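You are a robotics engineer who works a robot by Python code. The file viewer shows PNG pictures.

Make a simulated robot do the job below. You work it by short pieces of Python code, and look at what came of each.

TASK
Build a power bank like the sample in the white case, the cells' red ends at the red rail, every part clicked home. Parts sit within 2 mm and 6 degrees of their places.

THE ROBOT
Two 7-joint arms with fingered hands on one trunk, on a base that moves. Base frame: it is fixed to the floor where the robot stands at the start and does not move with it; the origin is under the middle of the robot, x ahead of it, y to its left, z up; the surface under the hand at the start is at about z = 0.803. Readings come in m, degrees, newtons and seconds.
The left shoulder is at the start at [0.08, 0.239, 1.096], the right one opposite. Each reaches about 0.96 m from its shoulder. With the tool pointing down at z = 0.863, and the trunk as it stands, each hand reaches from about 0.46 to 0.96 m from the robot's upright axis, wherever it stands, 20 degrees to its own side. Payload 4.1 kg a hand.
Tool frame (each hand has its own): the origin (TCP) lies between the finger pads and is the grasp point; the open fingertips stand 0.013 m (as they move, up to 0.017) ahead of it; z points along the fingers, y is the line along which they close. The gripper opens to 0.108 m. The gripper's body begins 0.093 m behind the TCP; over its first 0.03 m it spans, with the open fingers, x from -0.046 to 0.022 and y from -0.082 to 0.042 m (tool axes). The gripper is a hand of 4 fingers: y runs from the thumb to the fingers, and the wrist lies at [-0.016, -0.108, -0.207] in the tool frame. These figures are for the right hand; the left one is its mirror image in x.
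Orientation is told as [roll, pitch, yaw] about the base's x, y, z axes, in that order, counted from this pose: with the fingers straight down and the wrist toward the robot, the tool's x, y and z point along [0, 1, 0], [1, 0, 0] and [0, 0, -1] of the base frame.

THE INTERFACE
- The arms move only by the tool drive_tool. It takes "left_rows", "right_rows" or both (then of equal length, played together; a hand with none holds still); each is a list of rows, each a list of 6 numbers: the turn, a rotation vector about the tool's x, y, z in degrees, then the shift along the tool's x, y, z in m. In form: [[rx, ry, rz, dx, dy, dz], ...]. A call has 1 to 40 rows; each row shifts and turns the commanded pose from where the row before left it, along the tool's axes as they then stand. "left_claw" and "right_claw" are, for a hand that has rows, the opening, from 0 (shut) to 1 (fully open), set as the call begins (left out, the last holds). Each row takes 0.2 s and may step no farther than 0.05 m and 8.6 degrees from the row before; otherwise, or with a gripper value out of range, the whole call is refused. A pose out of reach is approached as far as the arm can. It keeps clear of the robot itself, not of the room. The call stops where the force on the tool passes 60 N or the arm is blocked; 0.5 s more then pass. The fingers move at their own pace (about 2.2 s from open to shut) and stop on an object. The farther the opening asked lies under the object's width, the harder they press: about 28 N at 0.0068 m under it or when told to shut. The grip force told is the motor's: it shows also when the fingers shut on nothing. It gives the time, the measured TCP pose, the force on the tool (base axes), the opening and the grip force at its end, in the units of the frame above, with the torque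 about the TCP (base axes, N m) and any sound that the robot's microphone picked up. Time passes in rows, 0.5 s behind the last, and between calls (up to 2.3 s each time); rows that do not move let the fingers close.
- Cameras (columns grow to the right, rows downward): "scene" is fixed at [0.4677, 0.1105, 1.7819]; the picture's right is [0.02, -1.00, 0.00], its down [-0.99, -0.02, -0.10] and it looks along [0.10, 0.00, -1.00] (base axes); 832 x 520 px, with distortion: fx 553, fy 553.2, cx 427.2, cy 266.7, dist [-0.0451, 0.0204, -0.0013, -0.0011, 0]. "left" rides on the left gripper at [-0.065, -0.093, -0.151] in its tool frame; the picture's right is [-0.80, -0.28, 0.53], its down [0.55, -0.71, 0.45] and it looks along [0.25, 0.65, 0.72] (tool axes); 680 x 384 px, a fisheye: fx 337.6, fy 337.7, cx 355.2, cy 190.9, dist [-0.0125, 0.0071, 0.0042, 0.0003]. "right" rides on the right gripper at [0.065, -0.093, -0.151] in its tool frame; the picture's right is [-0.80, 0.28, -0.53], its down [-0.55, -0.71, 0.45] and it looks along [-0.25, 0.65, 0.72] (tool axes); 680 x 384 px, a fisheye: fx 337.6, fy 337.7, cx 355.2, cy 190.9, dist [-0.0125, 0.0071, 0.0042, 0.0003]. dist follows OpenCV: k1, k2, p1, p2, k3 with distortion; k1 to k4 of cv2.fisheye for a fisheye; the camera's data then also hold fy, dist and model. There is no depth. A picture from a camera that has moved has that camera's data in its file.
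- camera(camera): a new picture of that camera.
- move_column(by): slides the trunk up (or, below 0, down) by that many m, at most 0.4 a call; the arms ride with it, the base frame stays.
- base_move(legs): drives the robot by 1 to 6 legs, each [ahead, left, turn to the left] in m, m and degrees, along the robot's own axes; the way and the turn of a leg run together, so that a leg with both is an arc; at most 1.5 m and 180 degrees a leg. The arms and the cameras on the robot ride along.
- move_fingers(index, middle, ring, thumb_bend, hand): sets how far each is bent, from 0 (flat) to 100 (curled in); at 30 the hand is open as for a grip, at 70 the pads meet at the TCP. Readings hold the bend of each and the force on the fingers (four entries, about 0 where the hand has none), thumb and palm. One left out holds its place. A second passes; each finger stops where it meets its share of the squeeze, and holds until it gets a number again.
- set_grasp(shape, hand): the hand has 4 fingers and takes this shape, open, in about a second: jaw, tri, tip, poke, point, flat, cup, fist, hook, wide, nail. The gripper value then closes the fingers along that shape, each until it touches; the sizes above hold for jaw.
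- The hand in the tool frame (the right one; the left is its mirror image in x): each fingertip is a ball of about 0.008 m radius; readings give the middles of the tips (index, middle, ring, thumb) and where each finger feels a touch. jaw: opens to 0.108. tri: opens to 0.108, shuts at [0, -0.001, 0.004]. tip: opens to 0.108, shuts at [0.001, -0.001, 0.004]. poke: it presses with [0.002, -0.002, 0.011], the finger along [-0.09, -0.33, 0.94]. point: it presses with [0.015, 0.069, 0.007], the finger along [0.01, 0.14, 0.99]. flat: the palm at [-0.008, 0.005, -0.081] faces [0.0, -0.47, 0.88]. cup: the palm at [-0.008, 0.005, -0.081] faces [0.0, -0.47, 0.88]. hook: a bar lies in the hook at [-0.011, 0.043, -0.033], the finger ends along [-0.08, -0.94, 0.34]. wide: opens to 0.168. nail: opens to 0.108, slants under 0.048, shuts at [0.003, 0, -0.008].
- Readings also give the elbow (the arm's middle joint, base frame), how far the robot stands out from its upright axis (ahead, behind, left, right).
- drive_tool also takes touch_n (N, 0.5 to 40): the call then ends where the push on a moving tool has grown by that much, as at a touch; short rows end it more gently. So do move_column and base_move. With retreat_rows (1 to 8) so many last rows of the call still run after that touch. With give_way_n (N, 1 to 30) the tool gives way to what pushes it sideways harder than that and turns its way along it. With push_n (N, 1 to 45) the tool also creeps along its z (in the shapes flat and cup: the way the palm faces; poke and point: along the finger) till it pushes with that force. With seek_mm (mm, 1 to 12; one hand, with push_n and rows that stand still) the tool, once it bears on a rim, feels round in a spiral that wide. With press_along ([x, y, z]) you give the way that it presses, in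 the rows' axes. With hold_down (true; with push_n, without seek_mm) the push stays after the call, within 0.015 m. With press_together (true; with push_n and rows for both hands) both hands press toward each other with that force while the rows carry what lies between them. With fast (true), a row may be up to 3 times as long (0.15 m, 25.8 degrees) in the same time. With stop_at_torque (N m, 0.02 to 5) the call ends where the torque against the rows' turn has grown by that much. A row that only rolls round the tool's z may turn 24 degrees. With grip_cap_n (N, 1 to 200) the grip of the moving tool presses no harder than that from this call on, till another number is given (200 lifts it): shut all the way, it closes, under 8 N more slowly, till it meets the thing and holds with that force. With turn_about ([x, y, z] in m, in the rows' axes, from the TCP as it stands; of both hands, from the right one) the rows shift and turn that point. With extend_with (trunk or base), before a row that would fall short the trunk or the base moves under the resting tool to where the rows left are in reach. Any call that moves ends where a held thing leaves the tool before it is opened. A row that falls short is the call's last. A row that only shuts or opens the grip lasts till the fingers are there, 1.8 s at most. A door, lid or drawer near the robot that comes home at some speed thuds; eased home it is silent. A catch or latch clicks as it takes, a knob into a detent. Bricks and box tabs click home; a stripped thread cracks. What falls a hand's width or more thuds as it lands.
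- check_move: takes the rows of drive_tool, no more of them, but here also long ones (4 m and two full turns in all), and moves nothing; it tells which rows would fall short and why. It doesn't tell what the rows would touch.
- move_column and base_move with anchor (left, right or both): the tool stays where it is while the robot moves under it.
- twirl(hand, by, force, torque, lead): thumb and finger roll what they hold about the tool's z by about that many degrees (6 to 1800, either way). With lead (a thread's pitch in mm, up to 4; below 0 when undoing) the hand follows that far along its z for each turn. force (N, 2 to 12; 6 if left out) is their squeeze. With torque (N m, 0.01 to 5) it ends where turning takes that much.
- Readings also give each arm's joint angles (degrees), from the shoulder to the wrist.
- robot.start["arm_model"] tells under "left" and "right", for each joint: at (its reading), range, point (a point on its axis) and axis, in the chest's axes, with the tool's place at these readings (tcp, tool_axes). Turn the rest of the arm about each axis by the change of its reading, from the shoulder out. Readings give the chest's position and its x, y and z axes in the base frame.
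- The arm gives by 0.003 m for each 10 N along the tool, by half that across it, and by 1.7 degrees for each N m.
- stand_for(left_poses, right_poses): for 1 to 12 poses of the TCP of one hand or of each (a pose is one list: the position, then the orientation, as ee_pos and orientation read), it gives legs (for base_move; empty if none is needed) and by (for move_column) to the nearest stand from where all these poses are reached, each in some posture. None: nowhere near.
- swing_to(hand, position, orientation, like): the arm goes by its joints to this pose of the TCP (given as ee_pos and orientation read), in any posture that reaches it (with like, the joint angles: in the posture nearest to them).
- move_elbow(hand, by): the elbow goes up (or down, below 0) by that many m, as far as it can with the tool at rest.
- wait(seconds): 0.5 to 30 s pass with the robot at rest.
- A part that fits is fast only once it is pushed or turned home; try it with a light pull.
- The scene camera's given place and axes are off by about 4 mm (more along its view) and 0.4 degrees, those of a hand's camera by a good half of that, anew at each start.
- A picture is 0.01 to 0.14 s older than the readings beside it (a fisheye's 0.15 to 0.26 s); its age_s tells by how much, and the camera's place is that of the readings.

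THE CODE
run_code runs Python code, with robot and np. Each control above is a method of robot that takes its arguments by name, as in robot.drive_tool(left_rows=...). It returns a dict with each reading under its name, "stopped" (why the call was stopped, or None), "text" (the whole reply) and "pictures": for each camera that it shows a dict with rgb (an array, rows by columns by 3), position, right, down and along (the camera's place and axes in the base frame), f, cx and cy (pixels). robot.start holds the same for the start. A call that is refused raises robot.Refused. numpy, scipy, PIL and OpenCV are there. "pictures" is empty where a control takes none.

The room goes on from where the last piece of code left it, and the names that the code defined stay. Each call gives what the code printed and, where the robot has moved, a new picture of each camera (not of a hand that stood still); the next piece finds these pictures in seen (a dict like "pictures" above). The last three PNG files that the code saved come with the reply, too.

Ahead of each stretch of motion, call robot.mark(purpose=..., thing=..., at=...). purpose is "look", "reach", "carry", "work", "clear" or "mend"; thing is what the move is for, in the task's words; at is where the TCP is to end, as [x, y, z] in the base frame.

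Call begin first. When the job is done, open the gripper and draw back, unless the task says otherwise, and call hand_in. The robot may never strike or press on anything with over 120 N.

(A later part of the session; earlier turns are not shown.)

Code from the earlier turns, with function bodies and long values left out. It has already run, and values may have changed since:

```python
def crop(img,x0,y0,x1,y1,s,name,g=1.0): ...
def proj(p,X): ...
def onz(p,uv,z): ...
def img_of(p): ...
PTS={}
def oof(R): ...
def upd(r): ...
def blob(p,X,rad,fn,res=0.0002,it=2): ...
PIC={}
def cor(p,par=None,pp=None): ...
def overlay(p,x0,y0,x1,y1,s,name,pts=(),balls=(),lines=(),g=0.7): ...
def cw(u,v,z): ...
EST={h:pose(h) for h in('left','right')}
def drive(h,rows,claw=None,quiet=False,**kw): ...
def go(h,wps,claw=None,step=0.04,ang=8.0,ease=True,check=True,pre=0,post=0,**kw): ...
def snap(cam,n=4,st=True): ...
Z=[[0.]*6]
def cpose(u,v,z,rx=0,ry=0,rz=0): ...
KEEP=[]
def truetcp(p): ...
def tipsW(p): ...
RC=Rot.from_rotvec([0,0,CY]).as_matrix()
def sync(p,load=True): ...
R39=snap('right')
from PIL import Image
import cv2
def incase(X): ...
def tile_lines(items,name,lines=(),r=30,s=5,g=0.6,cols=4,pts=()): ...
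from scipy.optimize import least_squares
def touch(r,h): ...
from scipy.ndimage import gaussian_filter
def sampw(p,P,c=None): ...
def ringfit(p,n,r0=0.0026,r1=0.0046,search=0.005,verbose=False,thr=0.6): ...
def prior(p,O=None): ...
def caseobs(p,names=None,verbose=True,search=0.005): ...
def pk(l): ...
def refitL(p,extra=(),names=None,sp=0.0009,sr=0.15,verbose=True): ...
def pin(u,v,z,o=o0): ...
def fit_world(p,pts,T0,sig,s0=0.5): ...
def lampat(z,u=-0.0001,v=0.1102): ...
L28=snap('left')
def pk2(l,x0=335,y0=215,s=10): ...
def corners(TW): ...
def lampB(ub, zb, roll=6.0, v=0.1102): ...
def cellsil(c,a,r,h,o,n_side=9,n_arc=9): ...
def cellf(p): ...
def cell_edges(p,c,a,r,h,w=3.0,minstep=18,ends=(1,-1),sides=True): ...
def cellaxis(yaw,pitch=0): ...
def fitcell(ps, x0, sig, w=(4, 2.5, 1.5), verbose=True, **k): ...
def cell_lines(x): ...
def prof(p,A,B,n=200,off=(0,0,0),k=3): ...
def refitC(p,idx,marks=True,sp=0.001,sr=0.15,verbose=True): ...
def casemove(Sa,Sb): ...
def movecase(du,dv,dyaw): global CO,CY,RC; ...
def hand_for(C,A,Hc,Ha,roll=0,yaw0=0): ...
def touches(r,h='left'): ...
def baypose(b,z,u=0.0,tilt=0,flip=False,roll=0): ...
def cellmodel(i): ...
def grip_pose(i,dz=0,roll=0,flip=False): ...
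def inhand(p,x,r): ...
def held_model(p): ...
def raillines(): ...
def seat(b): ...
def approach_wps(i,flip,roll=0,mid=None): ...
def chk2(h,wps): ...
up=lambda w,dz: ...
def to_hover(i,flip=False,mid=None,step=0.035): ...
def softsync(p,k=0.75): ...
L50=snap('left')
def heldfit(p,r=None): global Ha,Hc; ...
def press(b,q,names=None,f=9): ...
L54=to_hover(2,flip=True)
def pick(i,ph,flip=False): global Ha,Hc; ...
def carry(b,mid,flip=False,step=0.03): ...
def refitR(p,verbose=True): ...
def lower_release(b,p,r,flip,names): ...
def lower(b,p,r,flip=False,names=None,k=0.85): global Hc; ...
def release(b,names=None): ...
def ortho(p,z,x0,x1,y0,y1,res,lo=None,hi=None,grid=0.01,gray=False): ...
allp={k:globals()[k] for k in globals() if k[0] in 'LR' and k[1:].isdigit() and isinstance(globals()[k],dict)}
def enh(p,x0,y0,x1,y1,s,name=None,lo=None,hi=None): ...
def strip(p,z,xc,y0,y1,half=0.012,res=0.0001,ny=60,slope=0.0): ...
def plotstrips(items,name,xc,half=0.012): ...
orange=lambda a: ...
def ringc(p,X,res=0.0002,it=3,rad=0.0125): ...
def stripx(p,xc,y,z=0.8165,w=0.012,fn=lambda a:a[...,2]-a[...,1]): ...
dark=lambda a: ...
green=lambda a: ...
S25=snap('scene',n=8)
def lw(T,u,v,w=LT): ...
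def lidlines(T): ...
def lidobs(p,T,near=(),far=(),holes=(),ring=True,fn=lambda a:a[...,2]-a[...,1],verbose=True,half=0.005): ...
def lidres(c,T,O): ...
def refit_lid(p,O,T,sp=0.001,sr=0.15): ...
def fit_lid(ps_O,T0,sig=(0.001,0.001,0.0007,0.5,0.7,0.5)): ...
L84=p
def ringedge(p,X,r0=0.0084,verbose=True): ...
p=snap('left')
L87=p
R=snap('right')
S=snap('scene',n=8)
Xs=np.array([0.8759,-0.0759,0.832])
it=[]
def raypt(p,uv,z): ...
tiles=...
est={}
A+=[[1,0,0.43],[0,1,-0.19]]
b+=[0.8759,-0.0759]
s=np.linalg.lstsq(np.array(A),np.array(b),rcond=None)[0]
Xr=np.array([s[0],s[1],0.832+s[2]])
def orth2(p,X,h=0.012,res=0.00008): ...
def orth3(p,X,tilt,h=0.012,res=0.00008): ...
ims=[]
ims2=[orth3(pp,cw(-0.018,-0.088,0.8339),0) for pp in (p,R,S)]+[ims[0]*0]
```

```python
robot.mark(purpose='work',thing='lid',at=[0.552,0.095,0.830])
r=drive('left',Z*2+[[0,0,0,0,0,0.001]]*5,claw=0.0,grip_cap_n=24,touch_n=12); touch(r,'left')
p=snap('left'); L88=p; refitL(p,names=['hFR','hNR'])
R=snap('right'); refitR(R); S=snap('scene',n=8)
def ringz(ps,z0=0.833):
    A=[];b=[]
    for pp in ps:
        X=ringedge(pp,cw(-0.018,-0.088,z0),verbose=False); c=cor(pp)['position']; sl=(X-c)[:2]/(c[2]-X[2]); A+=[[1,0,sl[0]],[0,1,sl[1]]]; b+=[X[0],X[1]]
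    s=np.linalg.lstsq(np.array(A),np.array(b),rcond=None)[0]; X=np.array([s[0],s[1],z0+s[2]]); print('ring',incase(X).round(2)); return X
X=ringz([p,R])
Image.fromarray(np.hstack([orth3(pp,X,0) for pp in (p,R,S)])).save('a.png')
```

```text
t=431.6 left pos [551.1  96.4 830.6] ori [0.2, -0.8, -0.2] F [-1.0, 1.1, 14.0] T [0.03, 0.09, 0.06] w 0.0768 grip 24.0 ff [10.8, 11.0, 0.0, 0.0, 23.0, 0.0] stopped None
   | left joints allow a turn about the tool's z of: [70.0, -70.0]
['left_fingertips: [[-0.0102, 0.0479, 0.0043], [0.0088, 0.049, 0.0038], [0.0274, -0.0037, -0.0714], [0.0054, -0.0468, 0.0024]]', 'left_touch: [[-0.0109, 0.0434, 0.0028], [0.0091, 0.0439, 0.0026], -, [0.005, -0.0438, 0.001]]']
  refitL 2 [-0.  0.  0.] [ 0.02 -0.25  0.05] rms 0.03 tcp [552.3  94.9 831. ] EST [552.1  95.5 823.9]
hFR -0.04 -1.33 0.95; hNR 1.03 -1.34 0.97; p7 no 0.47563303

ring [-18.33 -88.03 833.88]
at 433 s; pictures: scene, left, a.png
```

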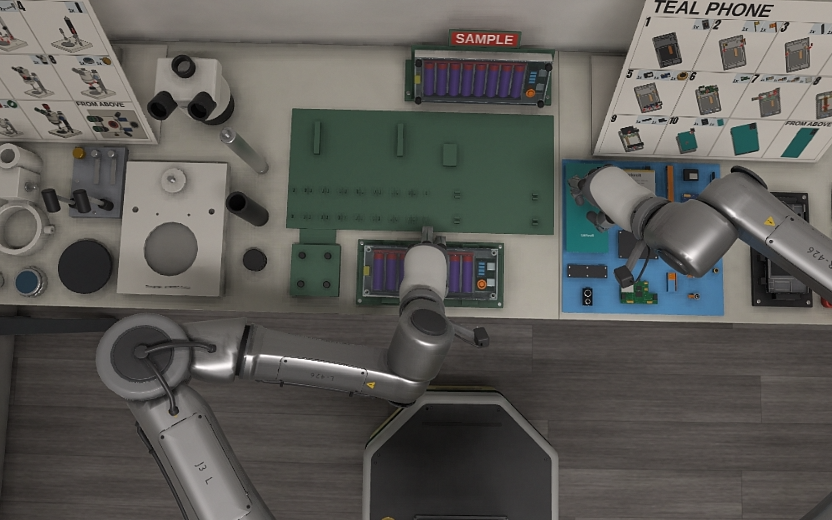

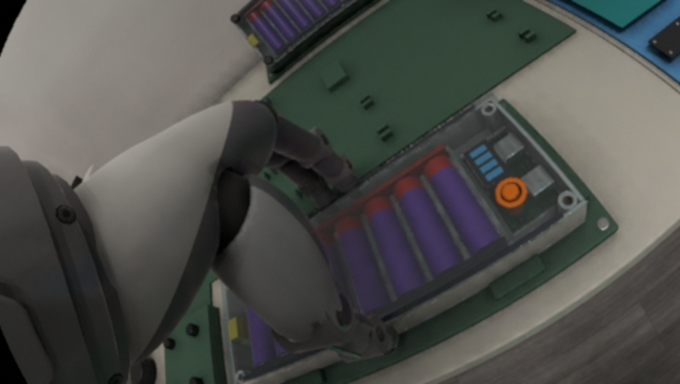

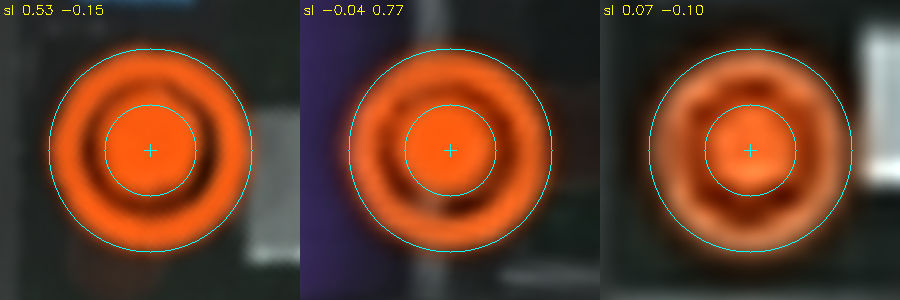

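```python
robot.mark(purpose='work',thing='lid',at=[0.552,0.096,0.846])
r=drive('left',[[0,0,0,0,0,-0.003],[0,0,0,0,0,-0.003]]+Z+[[0,0,0,0,0,-0.007]]*3,claw=0.92,grip_cap_n=10); touch(r,'left')
p=snap('left'); L89=p; refitL(p,names=['hFR','hNR'])
R=snap('right'); refitR(R); S=snap('scene',n=8)
X=ringz([p,R]); print((tipsW(p)*1000).round(1))
TS=cpose(0,0,0.8325)
overlay(p,200,80,600,384,3,'a.png',lines=lidlines(TS),g=0.6)
crop(img_of(R),20,80,180,190,6,'b.png',g=0.7)
```

```text
t=435.0 left pos [551.3  95.8 851.1] ori [0.2, -0.7, -0.3] F [0.7, 0.3, -0.2] T [-0.01, -0.03, -0.02] w 0.0985 grip 0.1 ff [0.0, 0.0, 0.0, 0.0, 0.0, 0.0] stopped None
   | left joints allow a turn about the tool's z of: [70.0, -70.0]
['left_fingertips: [[-0.0097, 0.0572, 0.0054], [0.0088, 0.056, 0.0039], [0.0273, -0.0076, -0.0601], [0.0072, -0.0572, 0.0018]]']
  refitL 2 [ 0.   -0.01 -0.03] [-0.45  0.28  0.05] rms 0.17 tcp [551.9  94.7 851.2] EST [552.   95.4 850.9]
hFR -0.28 -0.13 0.97; hNR 0.4 -0.15 0.98; p7 no 0.47386935

ring [-18.46 -87.88 834.01]
[[609.   84.7 846.3]
 [608.  103.2 847.9]
 [543.9 121.8 911.4]
 [494.7 102.2 849. ]]
at 437 s; pictures: scene, left, a.png, b.png
```

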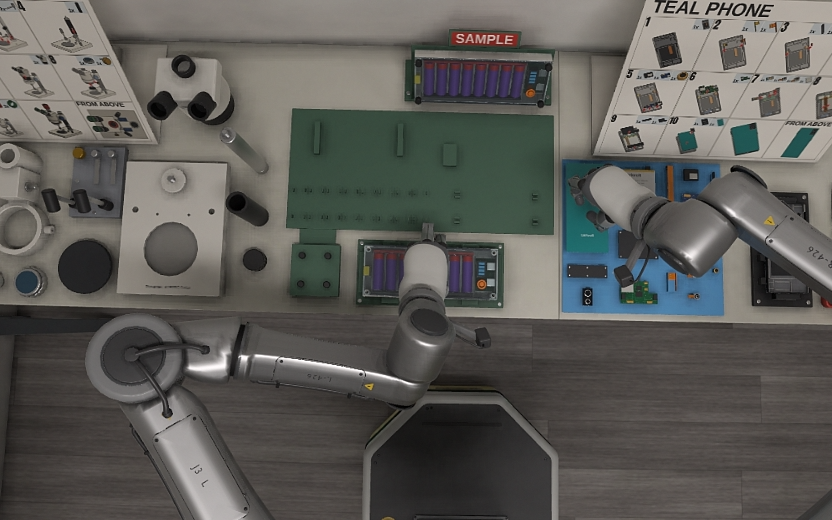

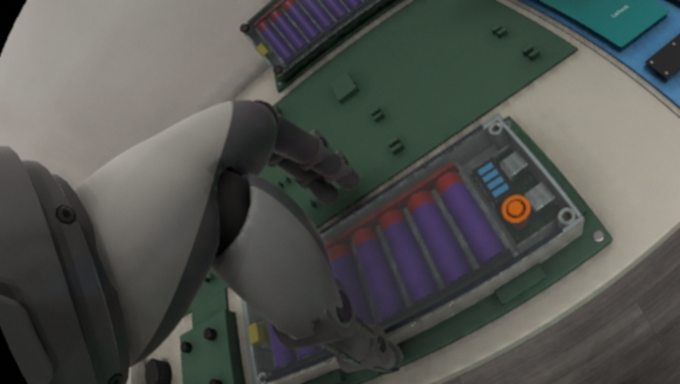

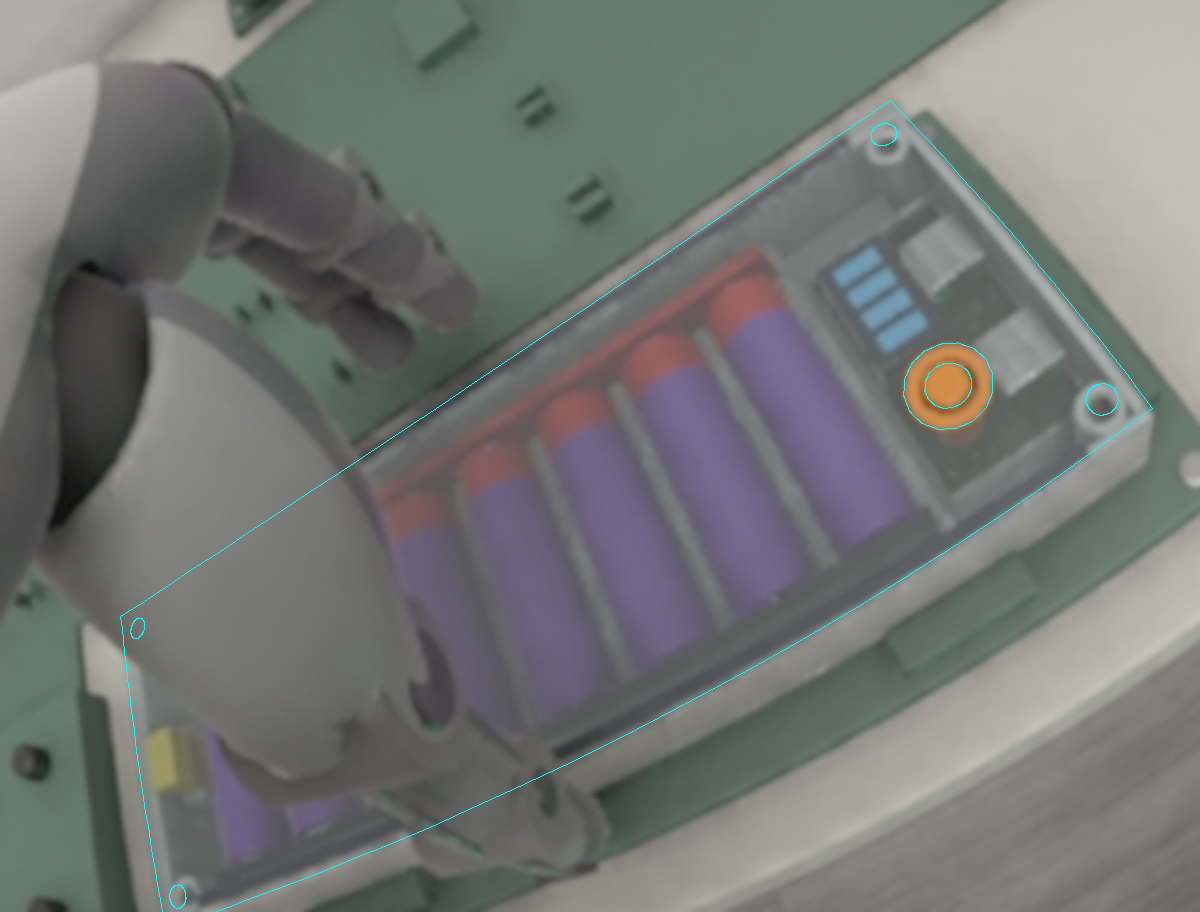

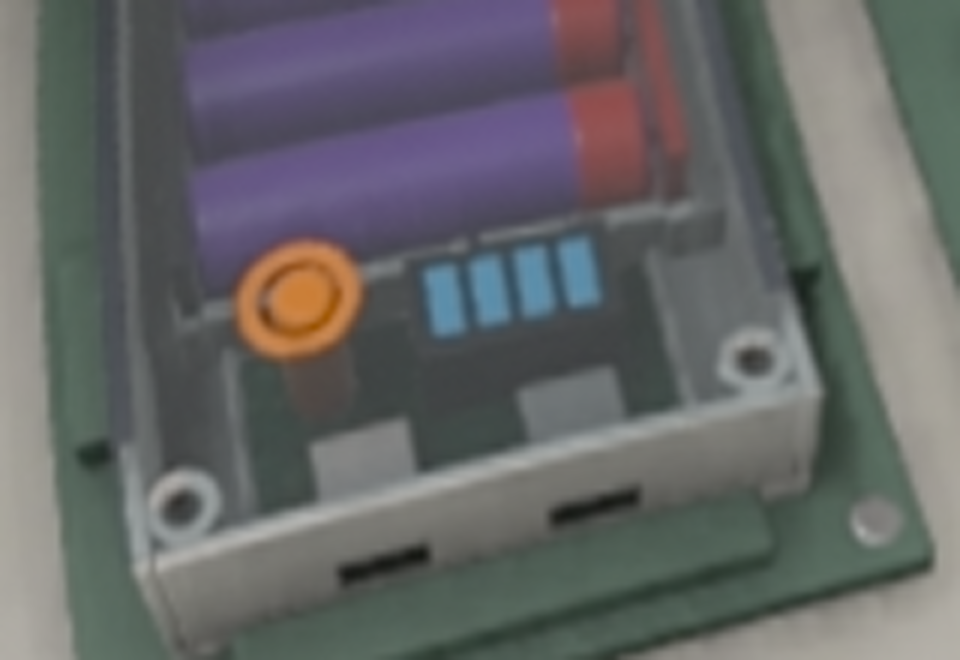

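```python
sync(p)
r=drive('left',Z*4+[[0,0,0,0,0,0.0015]]*9,claw=0.35,touch_n=20); touch(r,'left')
p=snap('left'); L90=p; refitL(p,names=['hFR','hNR'])
R=snap('right'); refitR(R); S=snap('scene',n=8)
X=ringz([p,R]); print((tipsW(p)*1000).round(1))
Image.fromarray(np.hstack([orth3(pp,X,0) for pp in (p,R,S)])).save('a.png')
crop(img_of(R),20,80,180,190,6,'b.png',g=0.7)
```

```text
t=440.6 left pos [551.3  95.9 845.2] ori [0.1, -0.3, -0.4] F [-0.7, 3.3, 18.6] T [0.05, 0.59, -0.09] w 0.0372 grip 0.0 ff [0.4, 0.1, 0.0, 0.0, 18.5, 0.0] stopped None
   | left joints allow a turn about the tool's z of: [70.0, -70.0]
   | heard: snap
['left_fingertips: [[-0.0099, 0.0257, 0.0051], [0.0092, 0.0267, 0.0033], [0.0273, -0.0076, -0.0601], [0.0018, -0.0268, 0.0028]]', 'left_touch: [[-0.0141, 0.0277, 0.0128], -, -, [-0.0022, -0.0311, 0.0134]]', 'heard: snap']
  refitL 2 [0.01 0.01 0.01] [-0.65  0.15 -0.18] rms 0.22 tcp [552.   94.6 845.4] EST [552.   94.7 837.7]
hFR 0.51 -1.89 0.96; hNR 1.84 -2.12 0.98; p7 no 0.47410026

ring [-18.71 -87.61 832.57]
[[577.6  85.5 841. ]
 [578.8 103.6 842.2]
 [544.5 121.7 905.6]
 [525.2  96.7 842.6]]
at 442 s; pictures: scene, left, a.png, b.png
```

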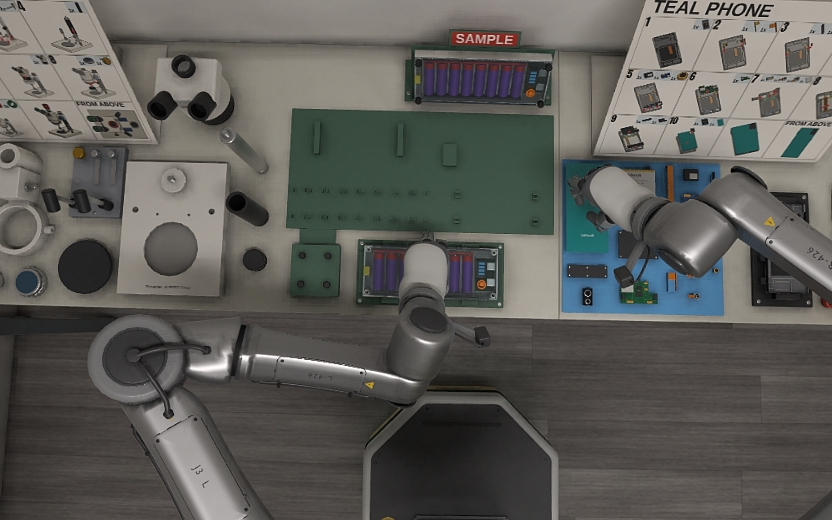

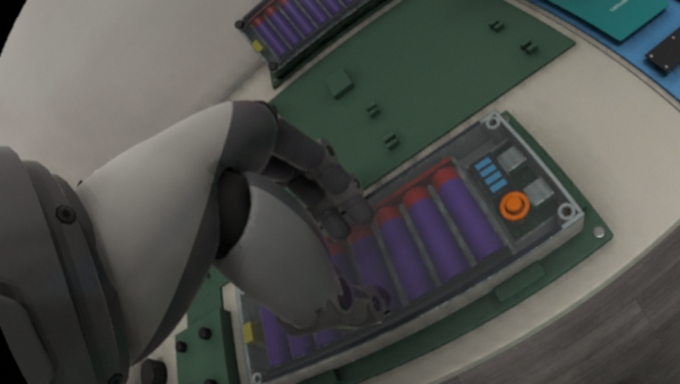

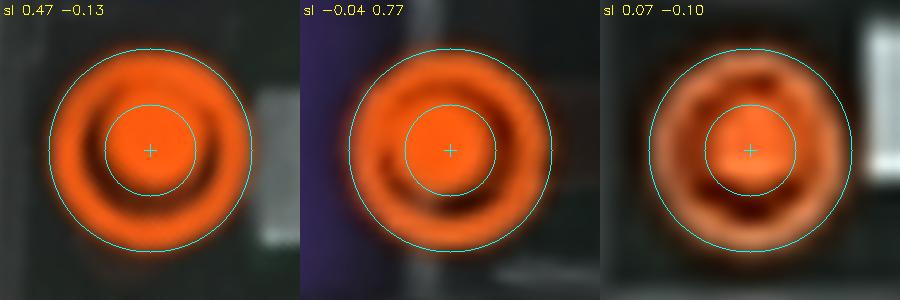

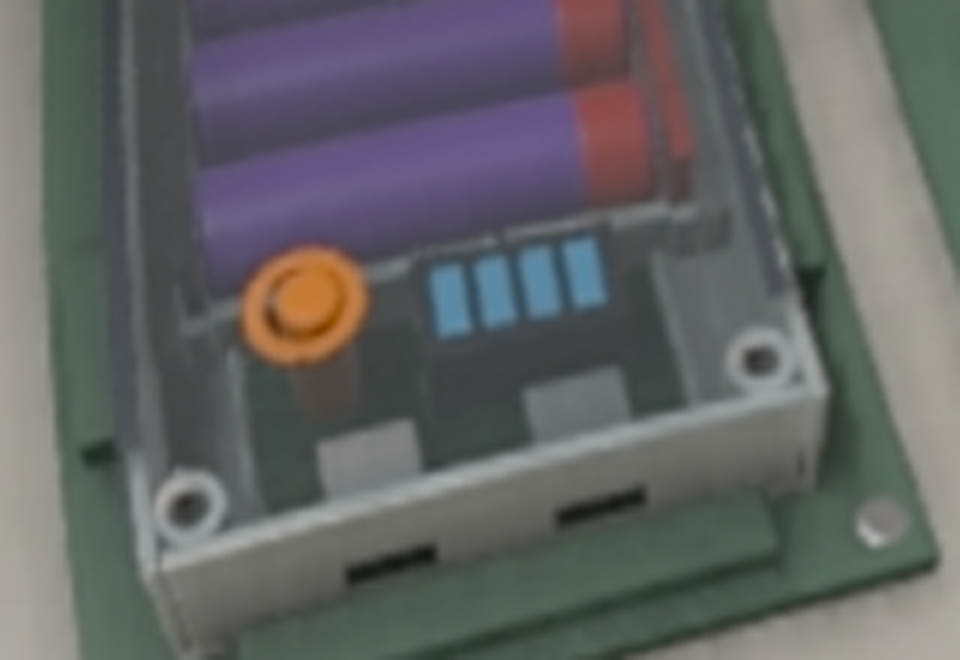

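```python
for k in ['pin1','pin2','pin3','pin4']: print(k,PTS[k])
cands=dict(allp); cands.update({k:globals()[k] for k in ['L84','L85','L86','L87','L88','L89','L90']})
it=[]
for k,pp in cands.items():
    if k[0]!='L' or id(pp) not in PIC: continue
    c=cor(pp); X=np.array(PTS['pin2']); uv=proj(c,X)
    if 10<uv[0]<670 and 10<uv[1]<374: it.append((k,np.linalg.norm(X-c['position']).round(2),((X-c['position'])[:2]/(c['position'][2]-X[2])).round(2).tolist(),uv.round().tolist()))
for i in it: print(i)
crop(img_of(L50),330,150,560,330,5,'a.png',g=0.55)
crop(img_of(L54),400,0,640,120,5,'b.png',g=0.55)
```

```text
pin1 [0.579  0.3226 0.8216]
pin2 [0.5784 0.2776 0.8216]
pin3 [0.5287 0.323  0.8216]
pin4 [0.5284 0.2783 0.8216]
('L0', np.float64(0.38), [0.39, -0.2], [544.0, 208.0])
('L4', np.float64(0.38), [0.39, -0.2], [544.0, 207.0])
('L5', np.float64(0.38), [0.4, -0.21], [545.0, 206.0])
('L6', np.float64(0.38), [0.4, -0.21], [545.0, 206.0])
('L8', np.float64(0.38), [0.4, -0.21], [544.0, 206.0])
('L15', np.float64(0.38), [0.4, -0.21], [545.0, 206.0])
('L20', np.float64(0.3), [0.12, 0.33], [437.0, 370.0])
('L24', np.float64(0.23), [-0.18, 0.98], [375.0, 161.0])
('L25', np.float64(0.23), [-0.25, 1.15], [380.0, 157.0])
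('L26', np.float64(0.23), [-0.24, 1.12], [375.0, 157.0])
('L27', np.float64(0.23), [-0.3, 1.04], [360.0, 168.0])
('L28', np.float64(0.23), [-0.22, 1.03], [378.0, 156.0])
('L29', np.float64(0.23), [-0.25, 1.04], [377.0, 155.0])
('L30', np.float64(0.23), [-0.26, 1.06], [375.0, 153.0])
('L31', np.float64(0.23), [-0.26, 1.06], [374.0, 154.0])
('L32', np.float64(0.22), [-0.26, 1.12], [369.0, 147.0])
('L33', np.float64(0.22), [-0.28, 1.14], [367.0, 143.0])
('L34', np.float64(0.22), [-0.27, 1.09], [365.0, 140.0])
('L39', np.float64(0.19), [0.1, 0.35], [490.0, 364.0])
('L40', np.float64(0.19), [0.1, 0.35], [490.0, 364.0])
('L41', np.float64(0.19), [0.1, 0.35], [490.0, 364.0])
('L42', np.float64(0.15), [0.13, 0.25], [515.0, 339.0])
('L43', np.float64(0.14), [0.13, 0.27], [511.0, 337.0])
('L44', np.float64(0.26), [0.67, 0.91], [271.0, 290.0])
('L45', np.float64(0.26), [0.68, 0.92], [268.0, 288.0])
('L46', np.float64(0.26), [0.67, 0.92], [269.0, 288.0])
('L47', np.float64(0.26), [0.68, 0.93], [268.0, 288.0])
('L50', np.float64(0.19), [-0.38, 0.22], [560.0, 214.0])
('L51', np.float64(0.19), [-0.4, 0.25], [565.0, 206.0])
('L52', np.float64(0.19), [-0.4, 0.25], [564.0, 207.0])
('L53', np.float64(0.19), [-0.4, 0.25], [563.0, 205.0])
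('L54', np.float64(0.26), [-1.19, -0.4], [343.0, 154.0])
('L55', np.float64(0.25), [-1.27, -0.43], [333.0, 145.0])
('L56', np.float64(0.25), [-1.28, -0.43], [333.0, 144.0])
('L57', np.float64(0.29), [0.66, 1.15], [240.0, 312.0])
('L58', np.float64(0.29), [0.69, 1.21], [235.0, 308.0])
('L59', np.float64(0.29), [0.69, 1.2], [237.0, 308.0])
('L60', np.float64(0.29), [0.7, 1.22], [233.0, 307.0])
('L63', np.float64(0.31), [0.67, 1.27], [225.0, 320.0])
('L64', np.float64(0.31), [0.71, 1.32], [219.0, 318.0])
('L65', np.float64(0.3), [0.72, 1.34], [216.0, 317.0])
('L68', np.float64(0.33), [0.68, 1.4], [210.0, 327.0])
('L69', np.float64(0.32), [0.72, 1.46], [205.0, 323.0])
('L70', np.float64(0.32), [0.73, 1.48], [202.0, 323.0])
('L84', np.float64(0.32), [0.71, 1.42], [203.0, 333.0])
('L85', np.float64(0.32), [0.73, 1.46], [199.0, 332.0])
('L86', np.float64(0.32), [0.73, 1.49], [196.0, 331.0])
('L87', np.float64(0.32), [0.77, 1.54], [192.0, 330.0])
('L88', np.float64(0.32), [0.77, 1.56], [191.0, 330.0])
('L89', np.float64(0.33), [0.69, 1.38], [209.0, 334.0])
('L90', np.float64(0.32), [0.7, 1.42], [204.0, 334.0])
at 442 s; pictures: a.png, b.png
```

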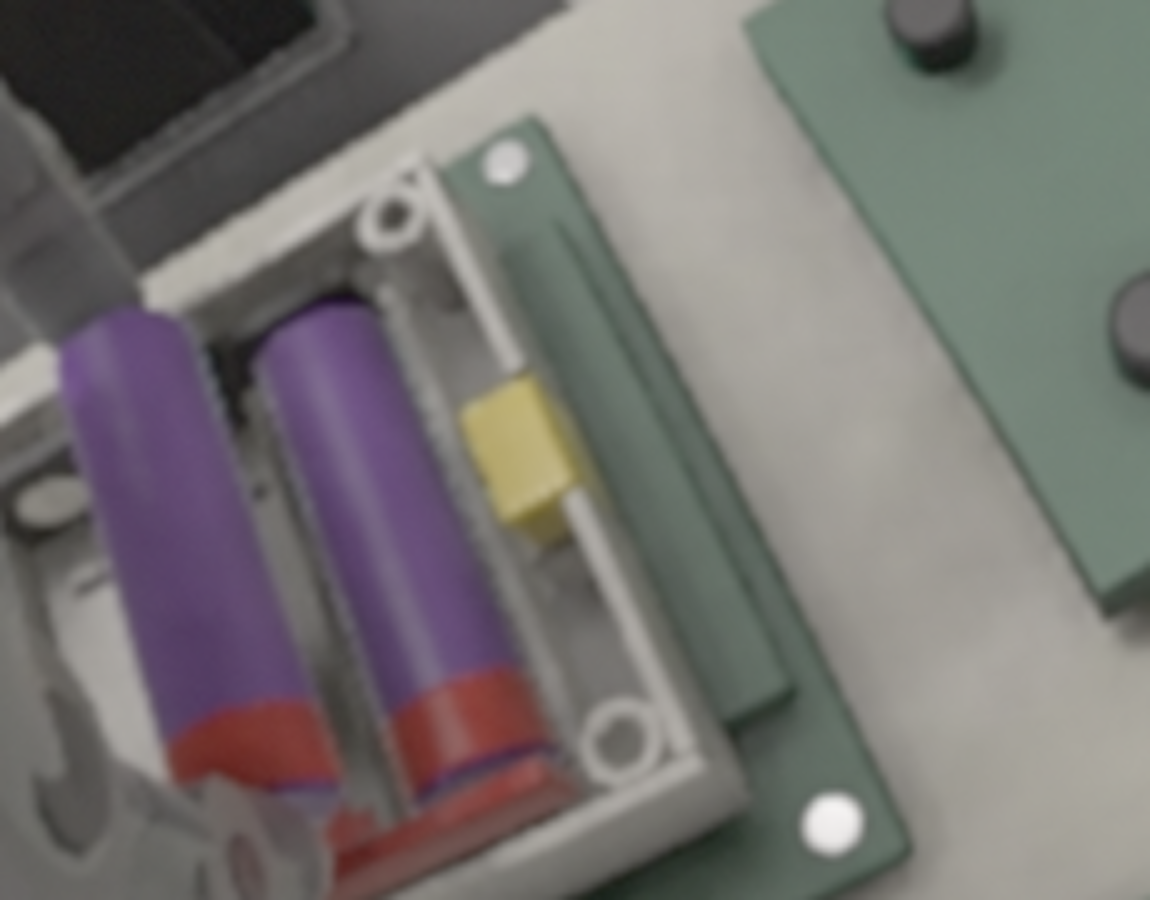

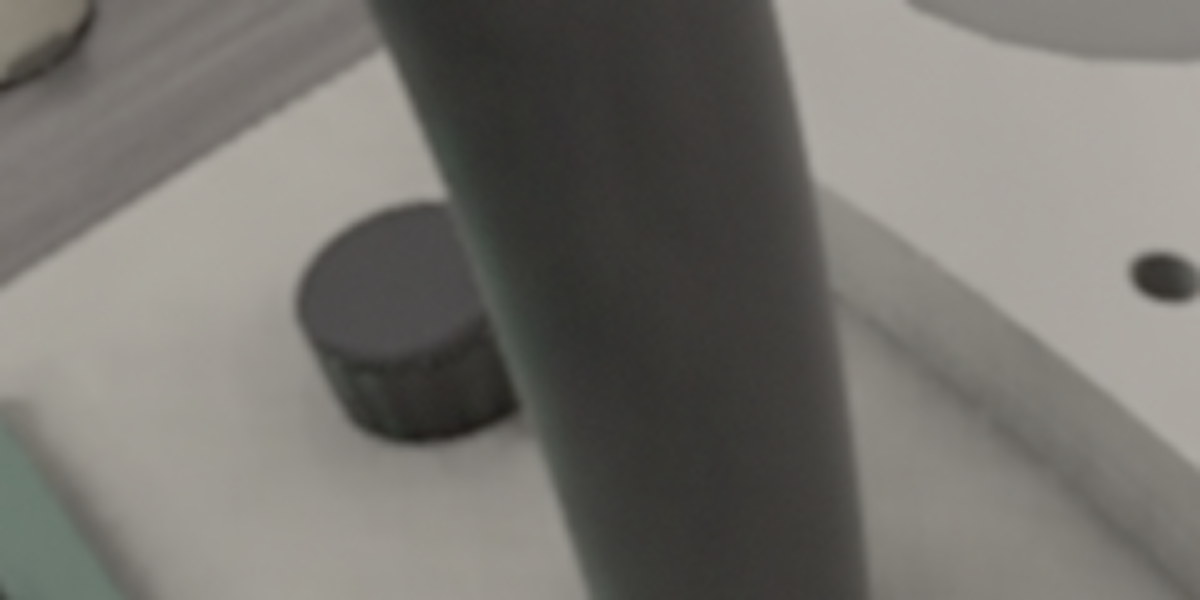

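```python
sel=['L28','L34','L43','L47','L50','L53','L55','L90']
tile_lines([(cands[k],np.array(PTS[n])) for n in ['pin1','pin2','pin3','pin4'] for k in sel[:5]],'a.png',r=20,s=6,g=0.5,cols=5,pts=[PTS[n] for n in ['pin1','pin2','pin3','pin4']])
tile_lines([(cands[k],np.array(PTS[n])) for n in ['pin1','pin2','pin3','pin4'] for k in sel[5:]]+[],'b.png',r=20,s=6,g=0.5,cols=3,pts=[PTS[n] for n in ['pin1','pin2','pin3','pin4']])
crop(img_of(L28),290,80,450,220,7,'c.png',g=0.5)
```

```text
at 442 s; pictures: a.png, b.png, c.png
```

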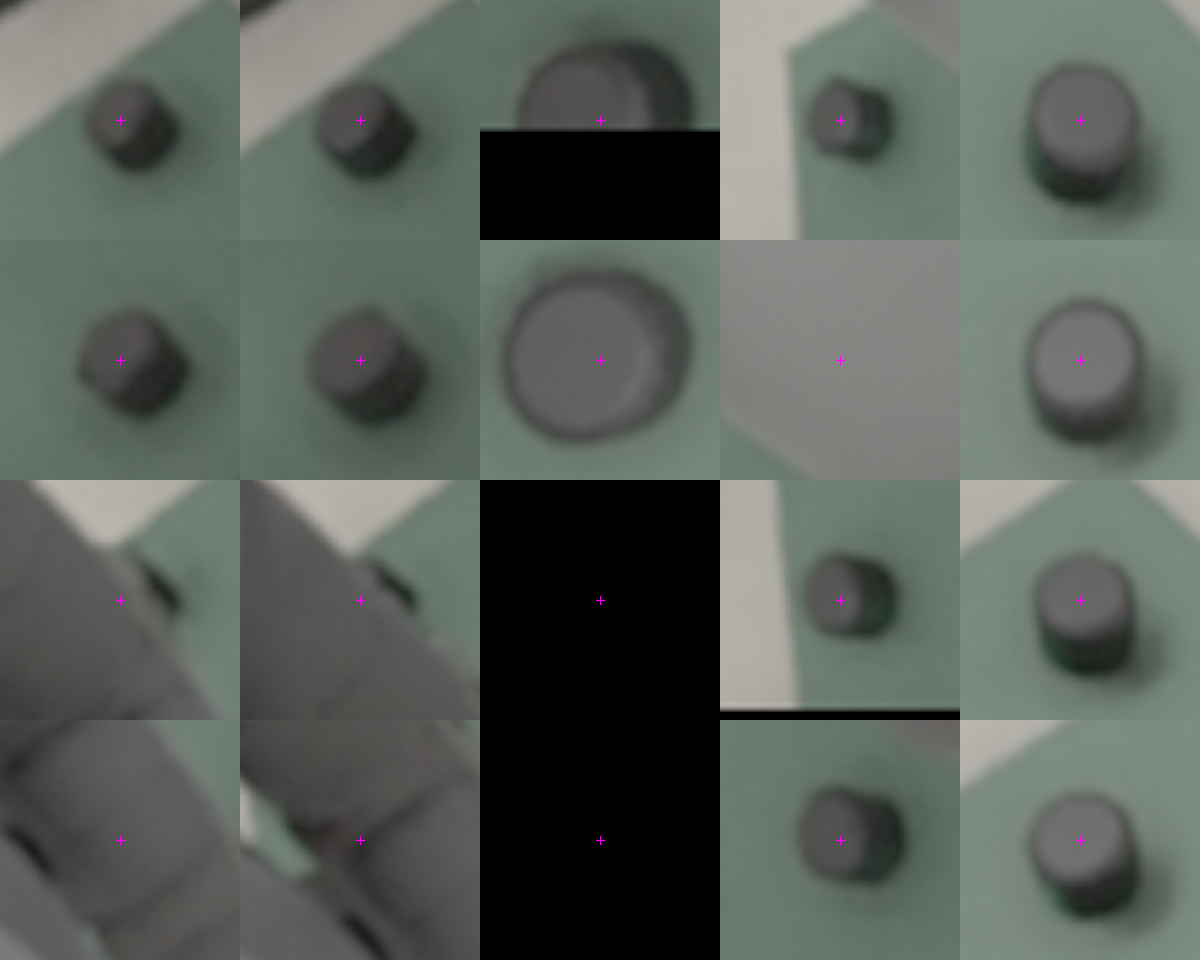

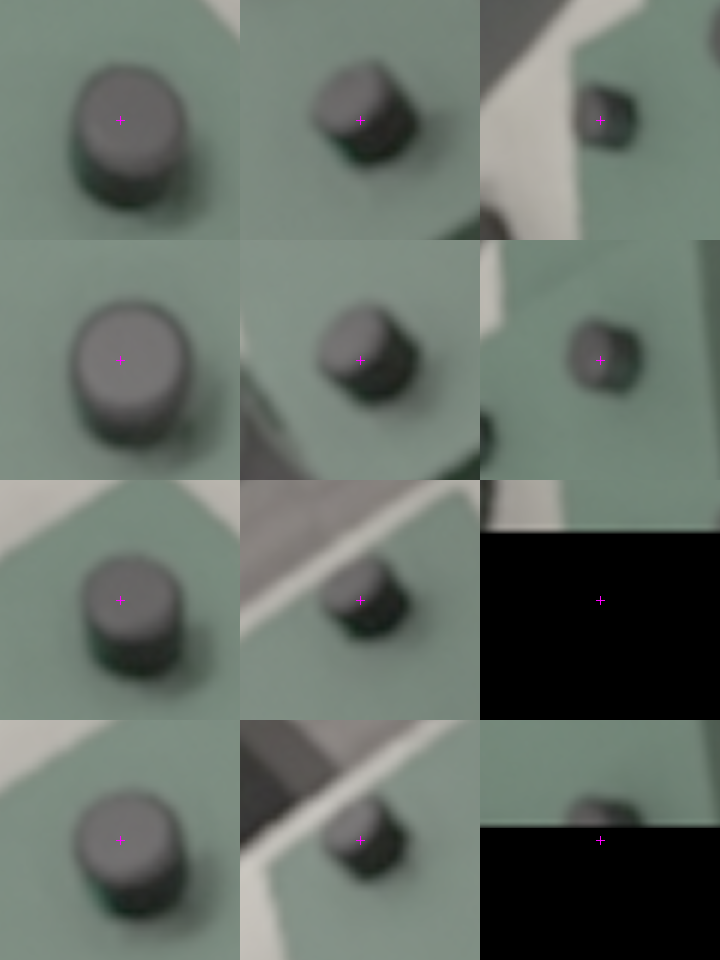

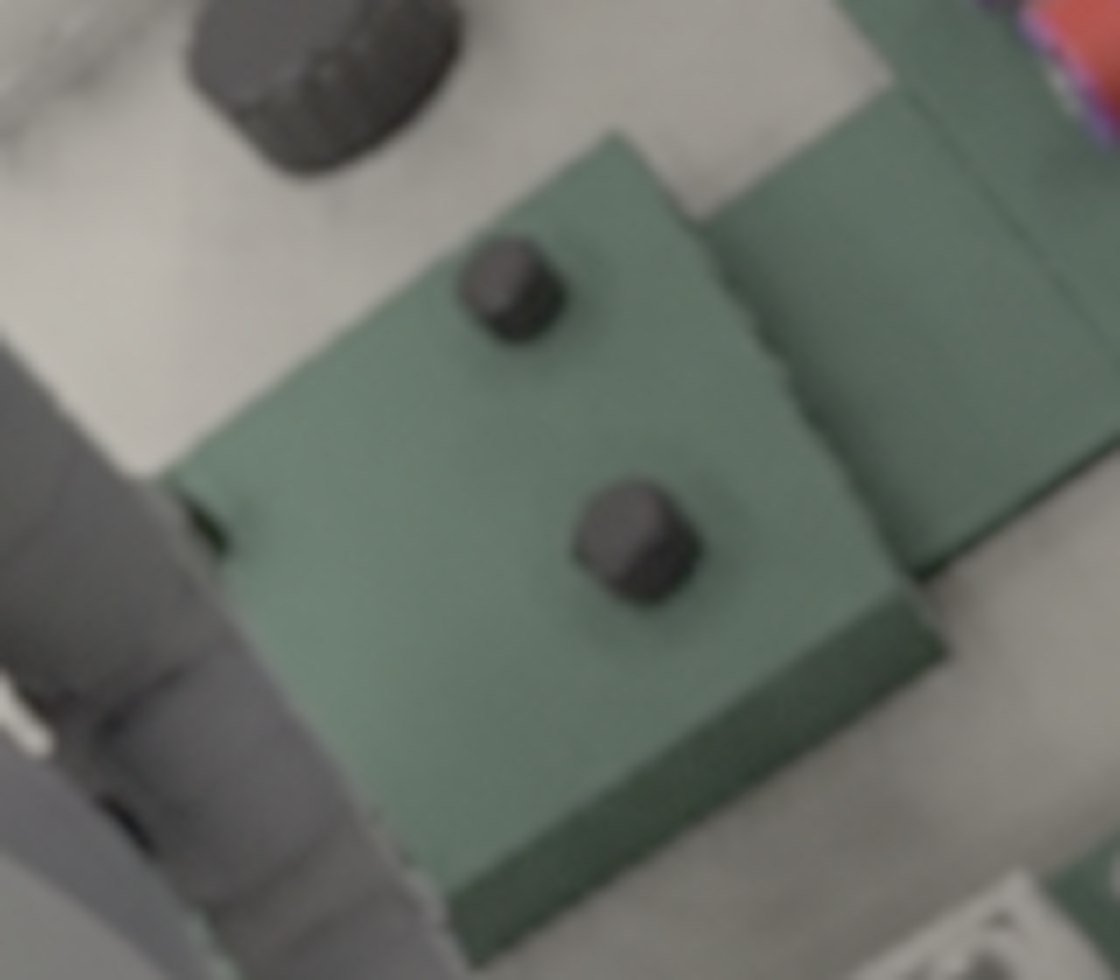

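```python
from scipy.spatial import ConvexHull
def cylpts(x,ax=(0,0,1.),n=48):
    ax=np.array(ax,float); e1=np.cross([0,1.,0],ax); e1/=np.linalg.norm(e1); e2=np.cross(ax,e1); t=np.linspace(0,2*np.pi,n,endpoint=False)[:,None]
    ring=x[3]*(np.cos(t)*e1+np.sin(t)*e2); return np.vstack([x[:3]+ring,x[:3]-x[4]*ax+ring])
def support(c,x,dirs,ax=(0,0,1.)):
    U=proj(c,cylpts(x,ax)); D=U@dirs.T; i=D.argmax(0); return U[i],D.max(0)
DIRS=np.c_[np.cos(np.linspace(0,2*np.pi,28,endpoint=False)),np.sin(np.linspace(0,2*np.pi,28,endpoint=False))]
def pin_edges(p,x,w=4):
    c=cor(p); img=img_of(p).astype(np.float32); U,_=support(c,x,DIRS); E=[]; H,W=img.shape[:2]
    s=np.arange(-w,w+0.01,0.2)
    for k,(u,d) in enumerate(zip(U,DIRS)):
        P=(u+s[:,None]*d).astype(np.float32)
        if P.min()<1 or P[:,0].max()>W-2 or P[:,1].max()>H-2: continue
        a=cv2.remap(img,P[None,:,0],P[None,:,1],cv2.INTER_CUBIC)[0]; g=a[:,1]-a[:,0]
        if g[-4:].mean()<7 or g[-4:].mean()<0.18*a[-4:,1].mean() or g[:4].mean()>0.55*g[-4:].mean(): continue
        l=a[:,1]; dl=np.gradient(gaussian_filter(l+g,2)); j=np.argmax(dl[3:-3])+3
        if j<=3 or j>=len(s)-4: continue
        o=(dl[j-1]-dl[j+1])/(2*(dl[j-1]-2*dl[j]+dl[j+1])); E.append((k,(u+(s[j]+0.2*o)*d)@d))
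    return E
PN=['pin1','pin2','pin3','pin4']
PX={n:np.r_[PTS[n],0.0055,0.007] for n in PN}
pics=[cands[k] for k in ['L28','L31','L34','L43','L45','L47','L50','L53','L55','L58','L89']]
dP=np.zeros((len(pics),3))
for w in (5,3,2.5):
    EE=[(i,n,pin_edges(pp,np.r_[PX[n][:3]+dP[i],PX[n][3:]],w)) for i,pp in enumerate(pics) for n in PN]; EE=[e for e in EE if len(e[2])>=12]
    C=[cor(pp) for pp in pics]
    def fun(y):
        res=[]; d=y[11:].reshape(-1,3)
        for i,n,E in EE:
            j=PN.index(n); x=np.r_[y[2*j]+d[i,0],y[2*j+1]+d[i,1],y[8]+d[i,2],y[9],y[10]]; _,D=support(C[i],x,DIRS); res+=[(D[k]-v)/0.6 for k,v in E]
        return np.r_[res,y[11:]/0.0006]
    y0=np.r_[np.concatenate([PX[n][:2] for n in PN]),PX['pin1'][2:],dP.ravel()]
    s=least_squares(fun,y0,x_scale=1e-3,loss='soft_l1'); y=s.x; dP=y[11:].reshape(-1,3)
    for j,n in enumerate(PN): PX[n]=np.r_[y[2*j:2*j+2],y[8:11]]
    print((y[:11]*1000).round(2),len(EE),np.std(s.fun[:-dP.size]*0.6).round(2))
print((dP*1000).round(1))
for n in PN: print(n,(blob(S25,PX[n][:3]-[0,0,0.003],0.011,lambda a:-a[...,1],it=3)[1]*1000).round(2))
def pinlines(x,ax=(0,0,1.)):
    P=cylpts(x,ax,20); return [(P[o+i],P[o+(i+1)%20]) for o in (0,20) for i in range(20)]
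tile_lines([(cands[k],PX[n][:3]) for n in ['pin1','pin2'] for k in ['L28','L34','L43','L50','L55']],'a.png',r=20,s=6,g=0.5,cols=5,lines=pinlines(PX['pin1'])+pinlines(PX['pin2']))
```

```text
[579.31 322.5  578.83 277.74 529.41 323.09 528.97 278.32 823.53   5.5    7.09] 30 0.49
[579.34 322.57 578.85 277.83 529.46 323.18 529.   278.29 823.48   5.59   7.05] 29 0.28
[579.33 322.54 578.85 277.83 529.45 323.15 529.   278.23 823.49   5.6    7.01] 29 0.25
[[ 0.3 -0.  -0.3]
 [-0.3 -0.3 -0.4]
 [-0.7 -0.1 -0.1]
 [-0.   0.   0.7]
 [-0.1 -0.2 -0.3]
 [-0.1 -0.1 -0.1]
 [ 0.3 -0.2  0.1]
 [ 0.7  0.3 -0.1]
 [-0.8  0.8  1.4]
 [ 0.1  0.  -0.1]
 [ 0.4 -0.   0.3]]
pin1 [574.13 319.98 820.49]
pin2 [578.73 277.67 820.49]
pin3 [529.04 323.13 820.49]
pin4 [528.67 278.09 820.49]
at 442 s; pictures: a.png
```

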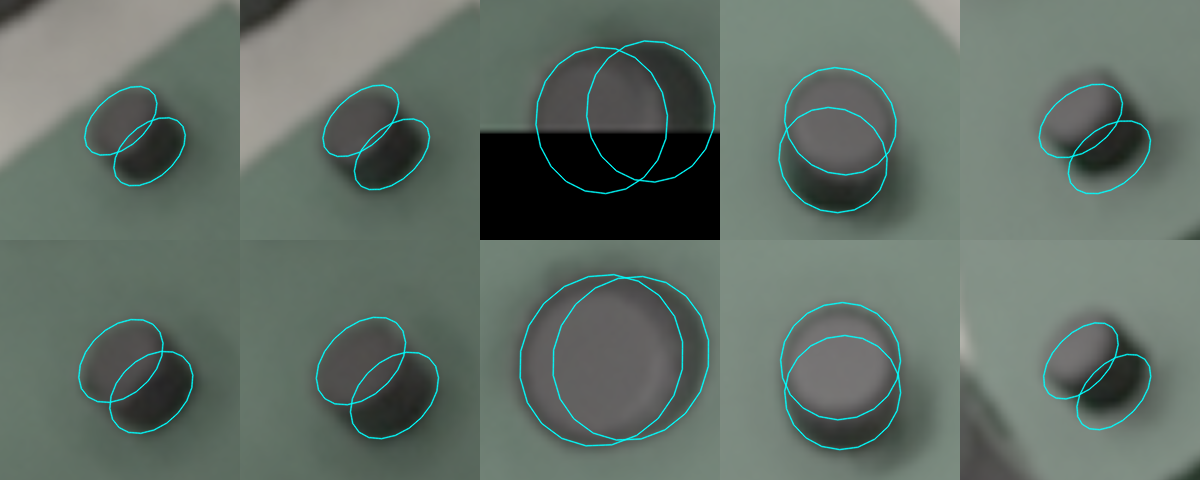

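```python
robot.mark(purpose='reach',thing='pin',at=[0.529,0.280,0.8165])
p0,R0=EST['left']; o0=tuple(oof(R0))
r=go('left',[(p0+[0,0,0.011],o0),(p0+[-0.001,0.008,0.024],o0)],step=0.012)
r=robot.set_grasp(shape='nail',hand='left'); upd(r)
hov=(np.array([0.529,0.280,0.834]),(0,0,0))
r=go('left',[(np.array([0.535,0.235,0.858]),(0,0,0)),(hov[0]+[0,-0.004,0.012],hov[1]),hov],claw=0.2,step=0.022,grip_cap_n=8); touch(r,'left')
p=snap('left'); L91=p; PIC[id(p)]=prior(p); KEEP.append(p)
tw=tipsW(p); print((tw*1000).round(1),truetcp(p)[0])
overlay(p,250,100,560,384,3,'a.png',lines=sum([pinlines(PX[n]) for n in PN],[]),balls=[(tw[i],0.008) for i in (0,3)],g=0.55)
```

```text
t=443.3 left pos [550.8 103.3 862.2] ori [0.2, -0.7, -0.2] F [0.6, -0.6, 0.2] T [-0.07, -0.01, 0.01] w 0.0364 grip 0.1 ff [0.0, 0.1, 0.1, 0.0, 0.0, 0.0] stopped None
   | left joints allow a turn about the tool's z of: [70.0, -70.0]
t=446.9 left pos [530.1 282.2 833.6] ori [0.1, -0.1, -0.3] F [0.4, 0.3, 0.2] T [0.0, 0.0, 0.03] w 0.0226 grip 0.0 ff [0.0, 0.1, 0.0, 0.0, 0.0, 0.0] stopped None
   | left joints allow a turn about the tool's z of: [50.0, -80.0]
['left_fingertips: [[-0.0016, 0.0191, -0.0079], [0.0093, -0.0039, -0.0516], [0.0273, -0.0076, -0.0601], [0.0001, -0.0191, -0.0087]]']
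[[549.2 278.8 840.9]
 [526.3 289.7 884.6]
 [522.7 307.7 893.2]
 [511.  280.7 841.7]] [0.5301 0.2805 0.833 ]
at 447 s; pictures: scene, left, a.png
```

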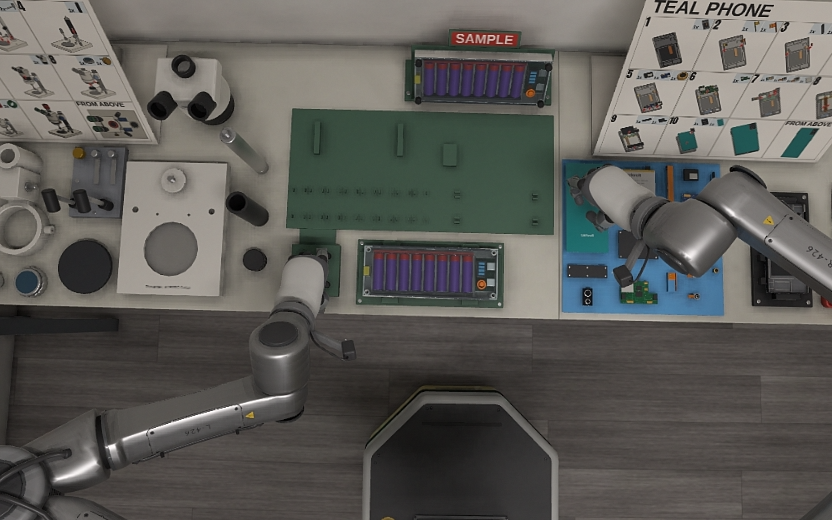

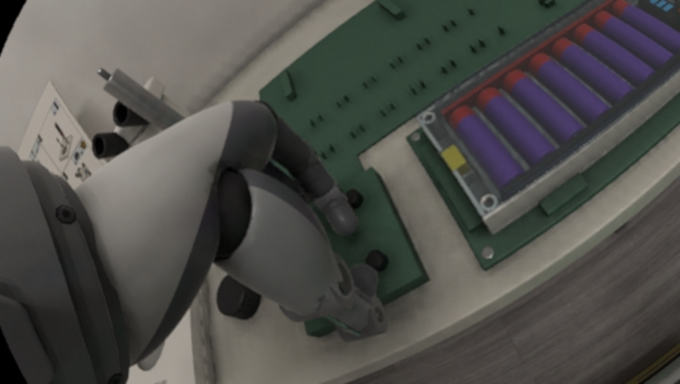

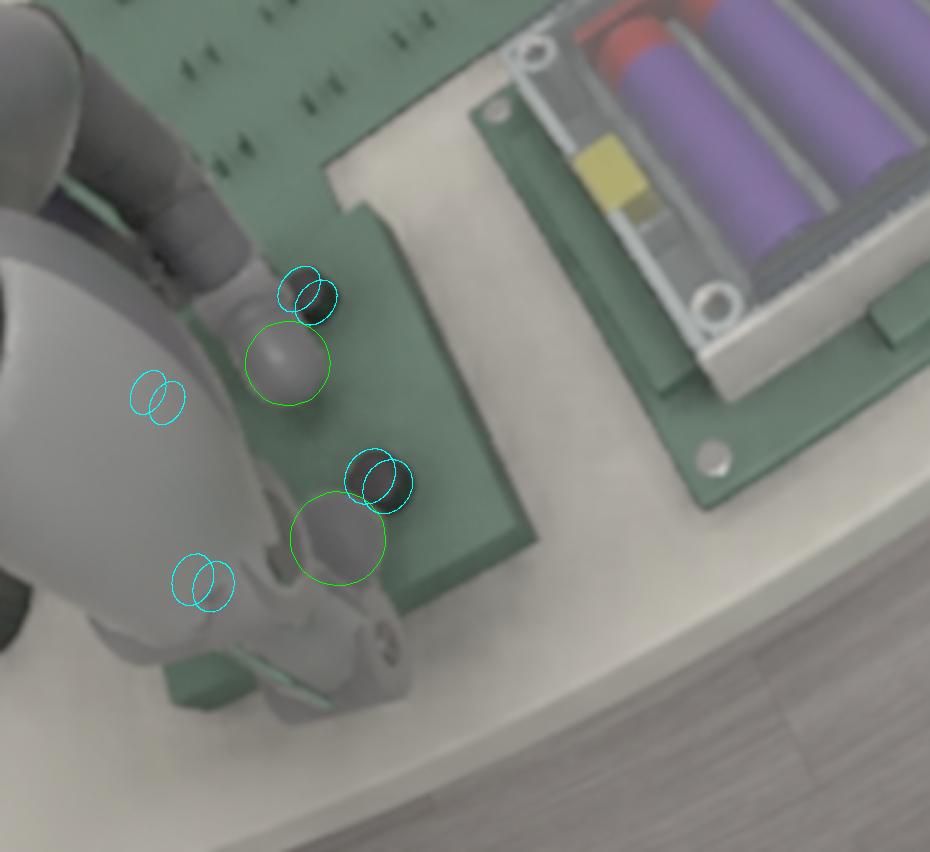

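```python
def refitP(p,pins,names=('hFL','hNL'),sp=0.001,sr=0.15):
    PIC[id(p)]=prior(p); KEEP.append(p); pr=PIC[id(p)].copy(); d=np.zeros(6)
    oo=caseobs(p,list(names),verbose=False) if names else []
    for ww in (5,2.5):
        E=[(PX[n],pin_edges(p,PX[n],ww)) for n in pins]; E=[e for e in E if len(e[1])>=5]
        def fun(d):
            cc=cor(p,None,pr+d); res=[]
            for x,e in E:
                _,D=support(cc,x,DIRS); res+=[(D[k]-v)/1.0 for k,v in e]
            for o in oo: res+=list((proj(cc,o[1])-o[2])/o[3])
            return np.r_[res,d[:3]/np.radians(sr),d[3:]/sp]
        s=least_squares(fun,d,x_scale=1e-3,loss='soft_l1'); d=s.x; PIC[id(p)]=pr+d
    print('  refitP',[len(e) for x,e in E],len(oo),np.degrees(d[:3]).round(2),(d[3:]*1000).round(2),'rms',np.sqrt(np.mean(s.fun[:-6]**2)).round(2),'tcp',(truetcp(p)[0]*1000).round(1),np.round(oof(truetcp(p)[1]),1),'EST',(EST['left'][0]*1000).round(1))
S=snap('scene',n=8); S27=S; d=casemove(S25,S)
for n in ['hFL','hFR','hNL','hNR']: ringfit(S,n,verbose=True)
print()
refitP(p,['pin4','pin2'])
def orthc(p,X,h=0.012,res=0.00008,circ=(0.0025,),g=1.0):
    gr=np.arange(h,-h,-res); B,A=np.meshgrid(gr,gr); im,ok=sampw(p,X+A[...,None]*RC[:,0]+B[...,None]*RC[:,1])
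    a=(np.clip(im/np.percentile(im,99.5),0,1)**g*255).astype(np.uint8).copy(); n=len(gr)//2; cv2.drawMarker(a,(n,n),(0,255,255),cv2.MARKER_CROSS,8,1)
    for rr in circ: cv2.circle(a,(n,n),int(round(rr/res)),(0,255,255),1)
    c=cor(p)['position']; cv2.putText(a,'sl %.2f %.2f'%tuple((X-c)[:2]/(c[2]-X[2])),(3,14),0,0.45,(255,255,0),1); return a
R=snap('right'); refitR(R)
hh=lambda n,z:np.r_[np.array(PTS[n])[:2],z]
row=lambda z:np.hstack([orthc(pp,hh(n,z),circ=(0.003,)) for pp,n in [(p,'hFL'),(p,'hNL'),(R,'hFR'),(R,'hNR')]])
Image.fromarray(np.vstack([row(0.8294),row(0.8323)])).save('a.png')
```

```text
du,dv mm [-0.37 -0.02] yaw 0.098
hFL -0.87 -0.63 0.93; hFR -0.19 -0.28 0.89; hNL -0.83 -0.45 0.86; hNR -0.11 -0.15 0.9; 
  refitP [19, 17] 2 [ 0.04 -0.04 -0.02] [0.16 0.1  0.62] rms 0.25 tcp [530.3 280.6 833.6] [ 0.2 -0.  -0.4] EST [529. 280. 834.]
hFR -0.16 1.07 0.96; hNR 0.77 0.77 0.98; p7 no 0.47847322
at 448 s; pictures: scene, a.png
```

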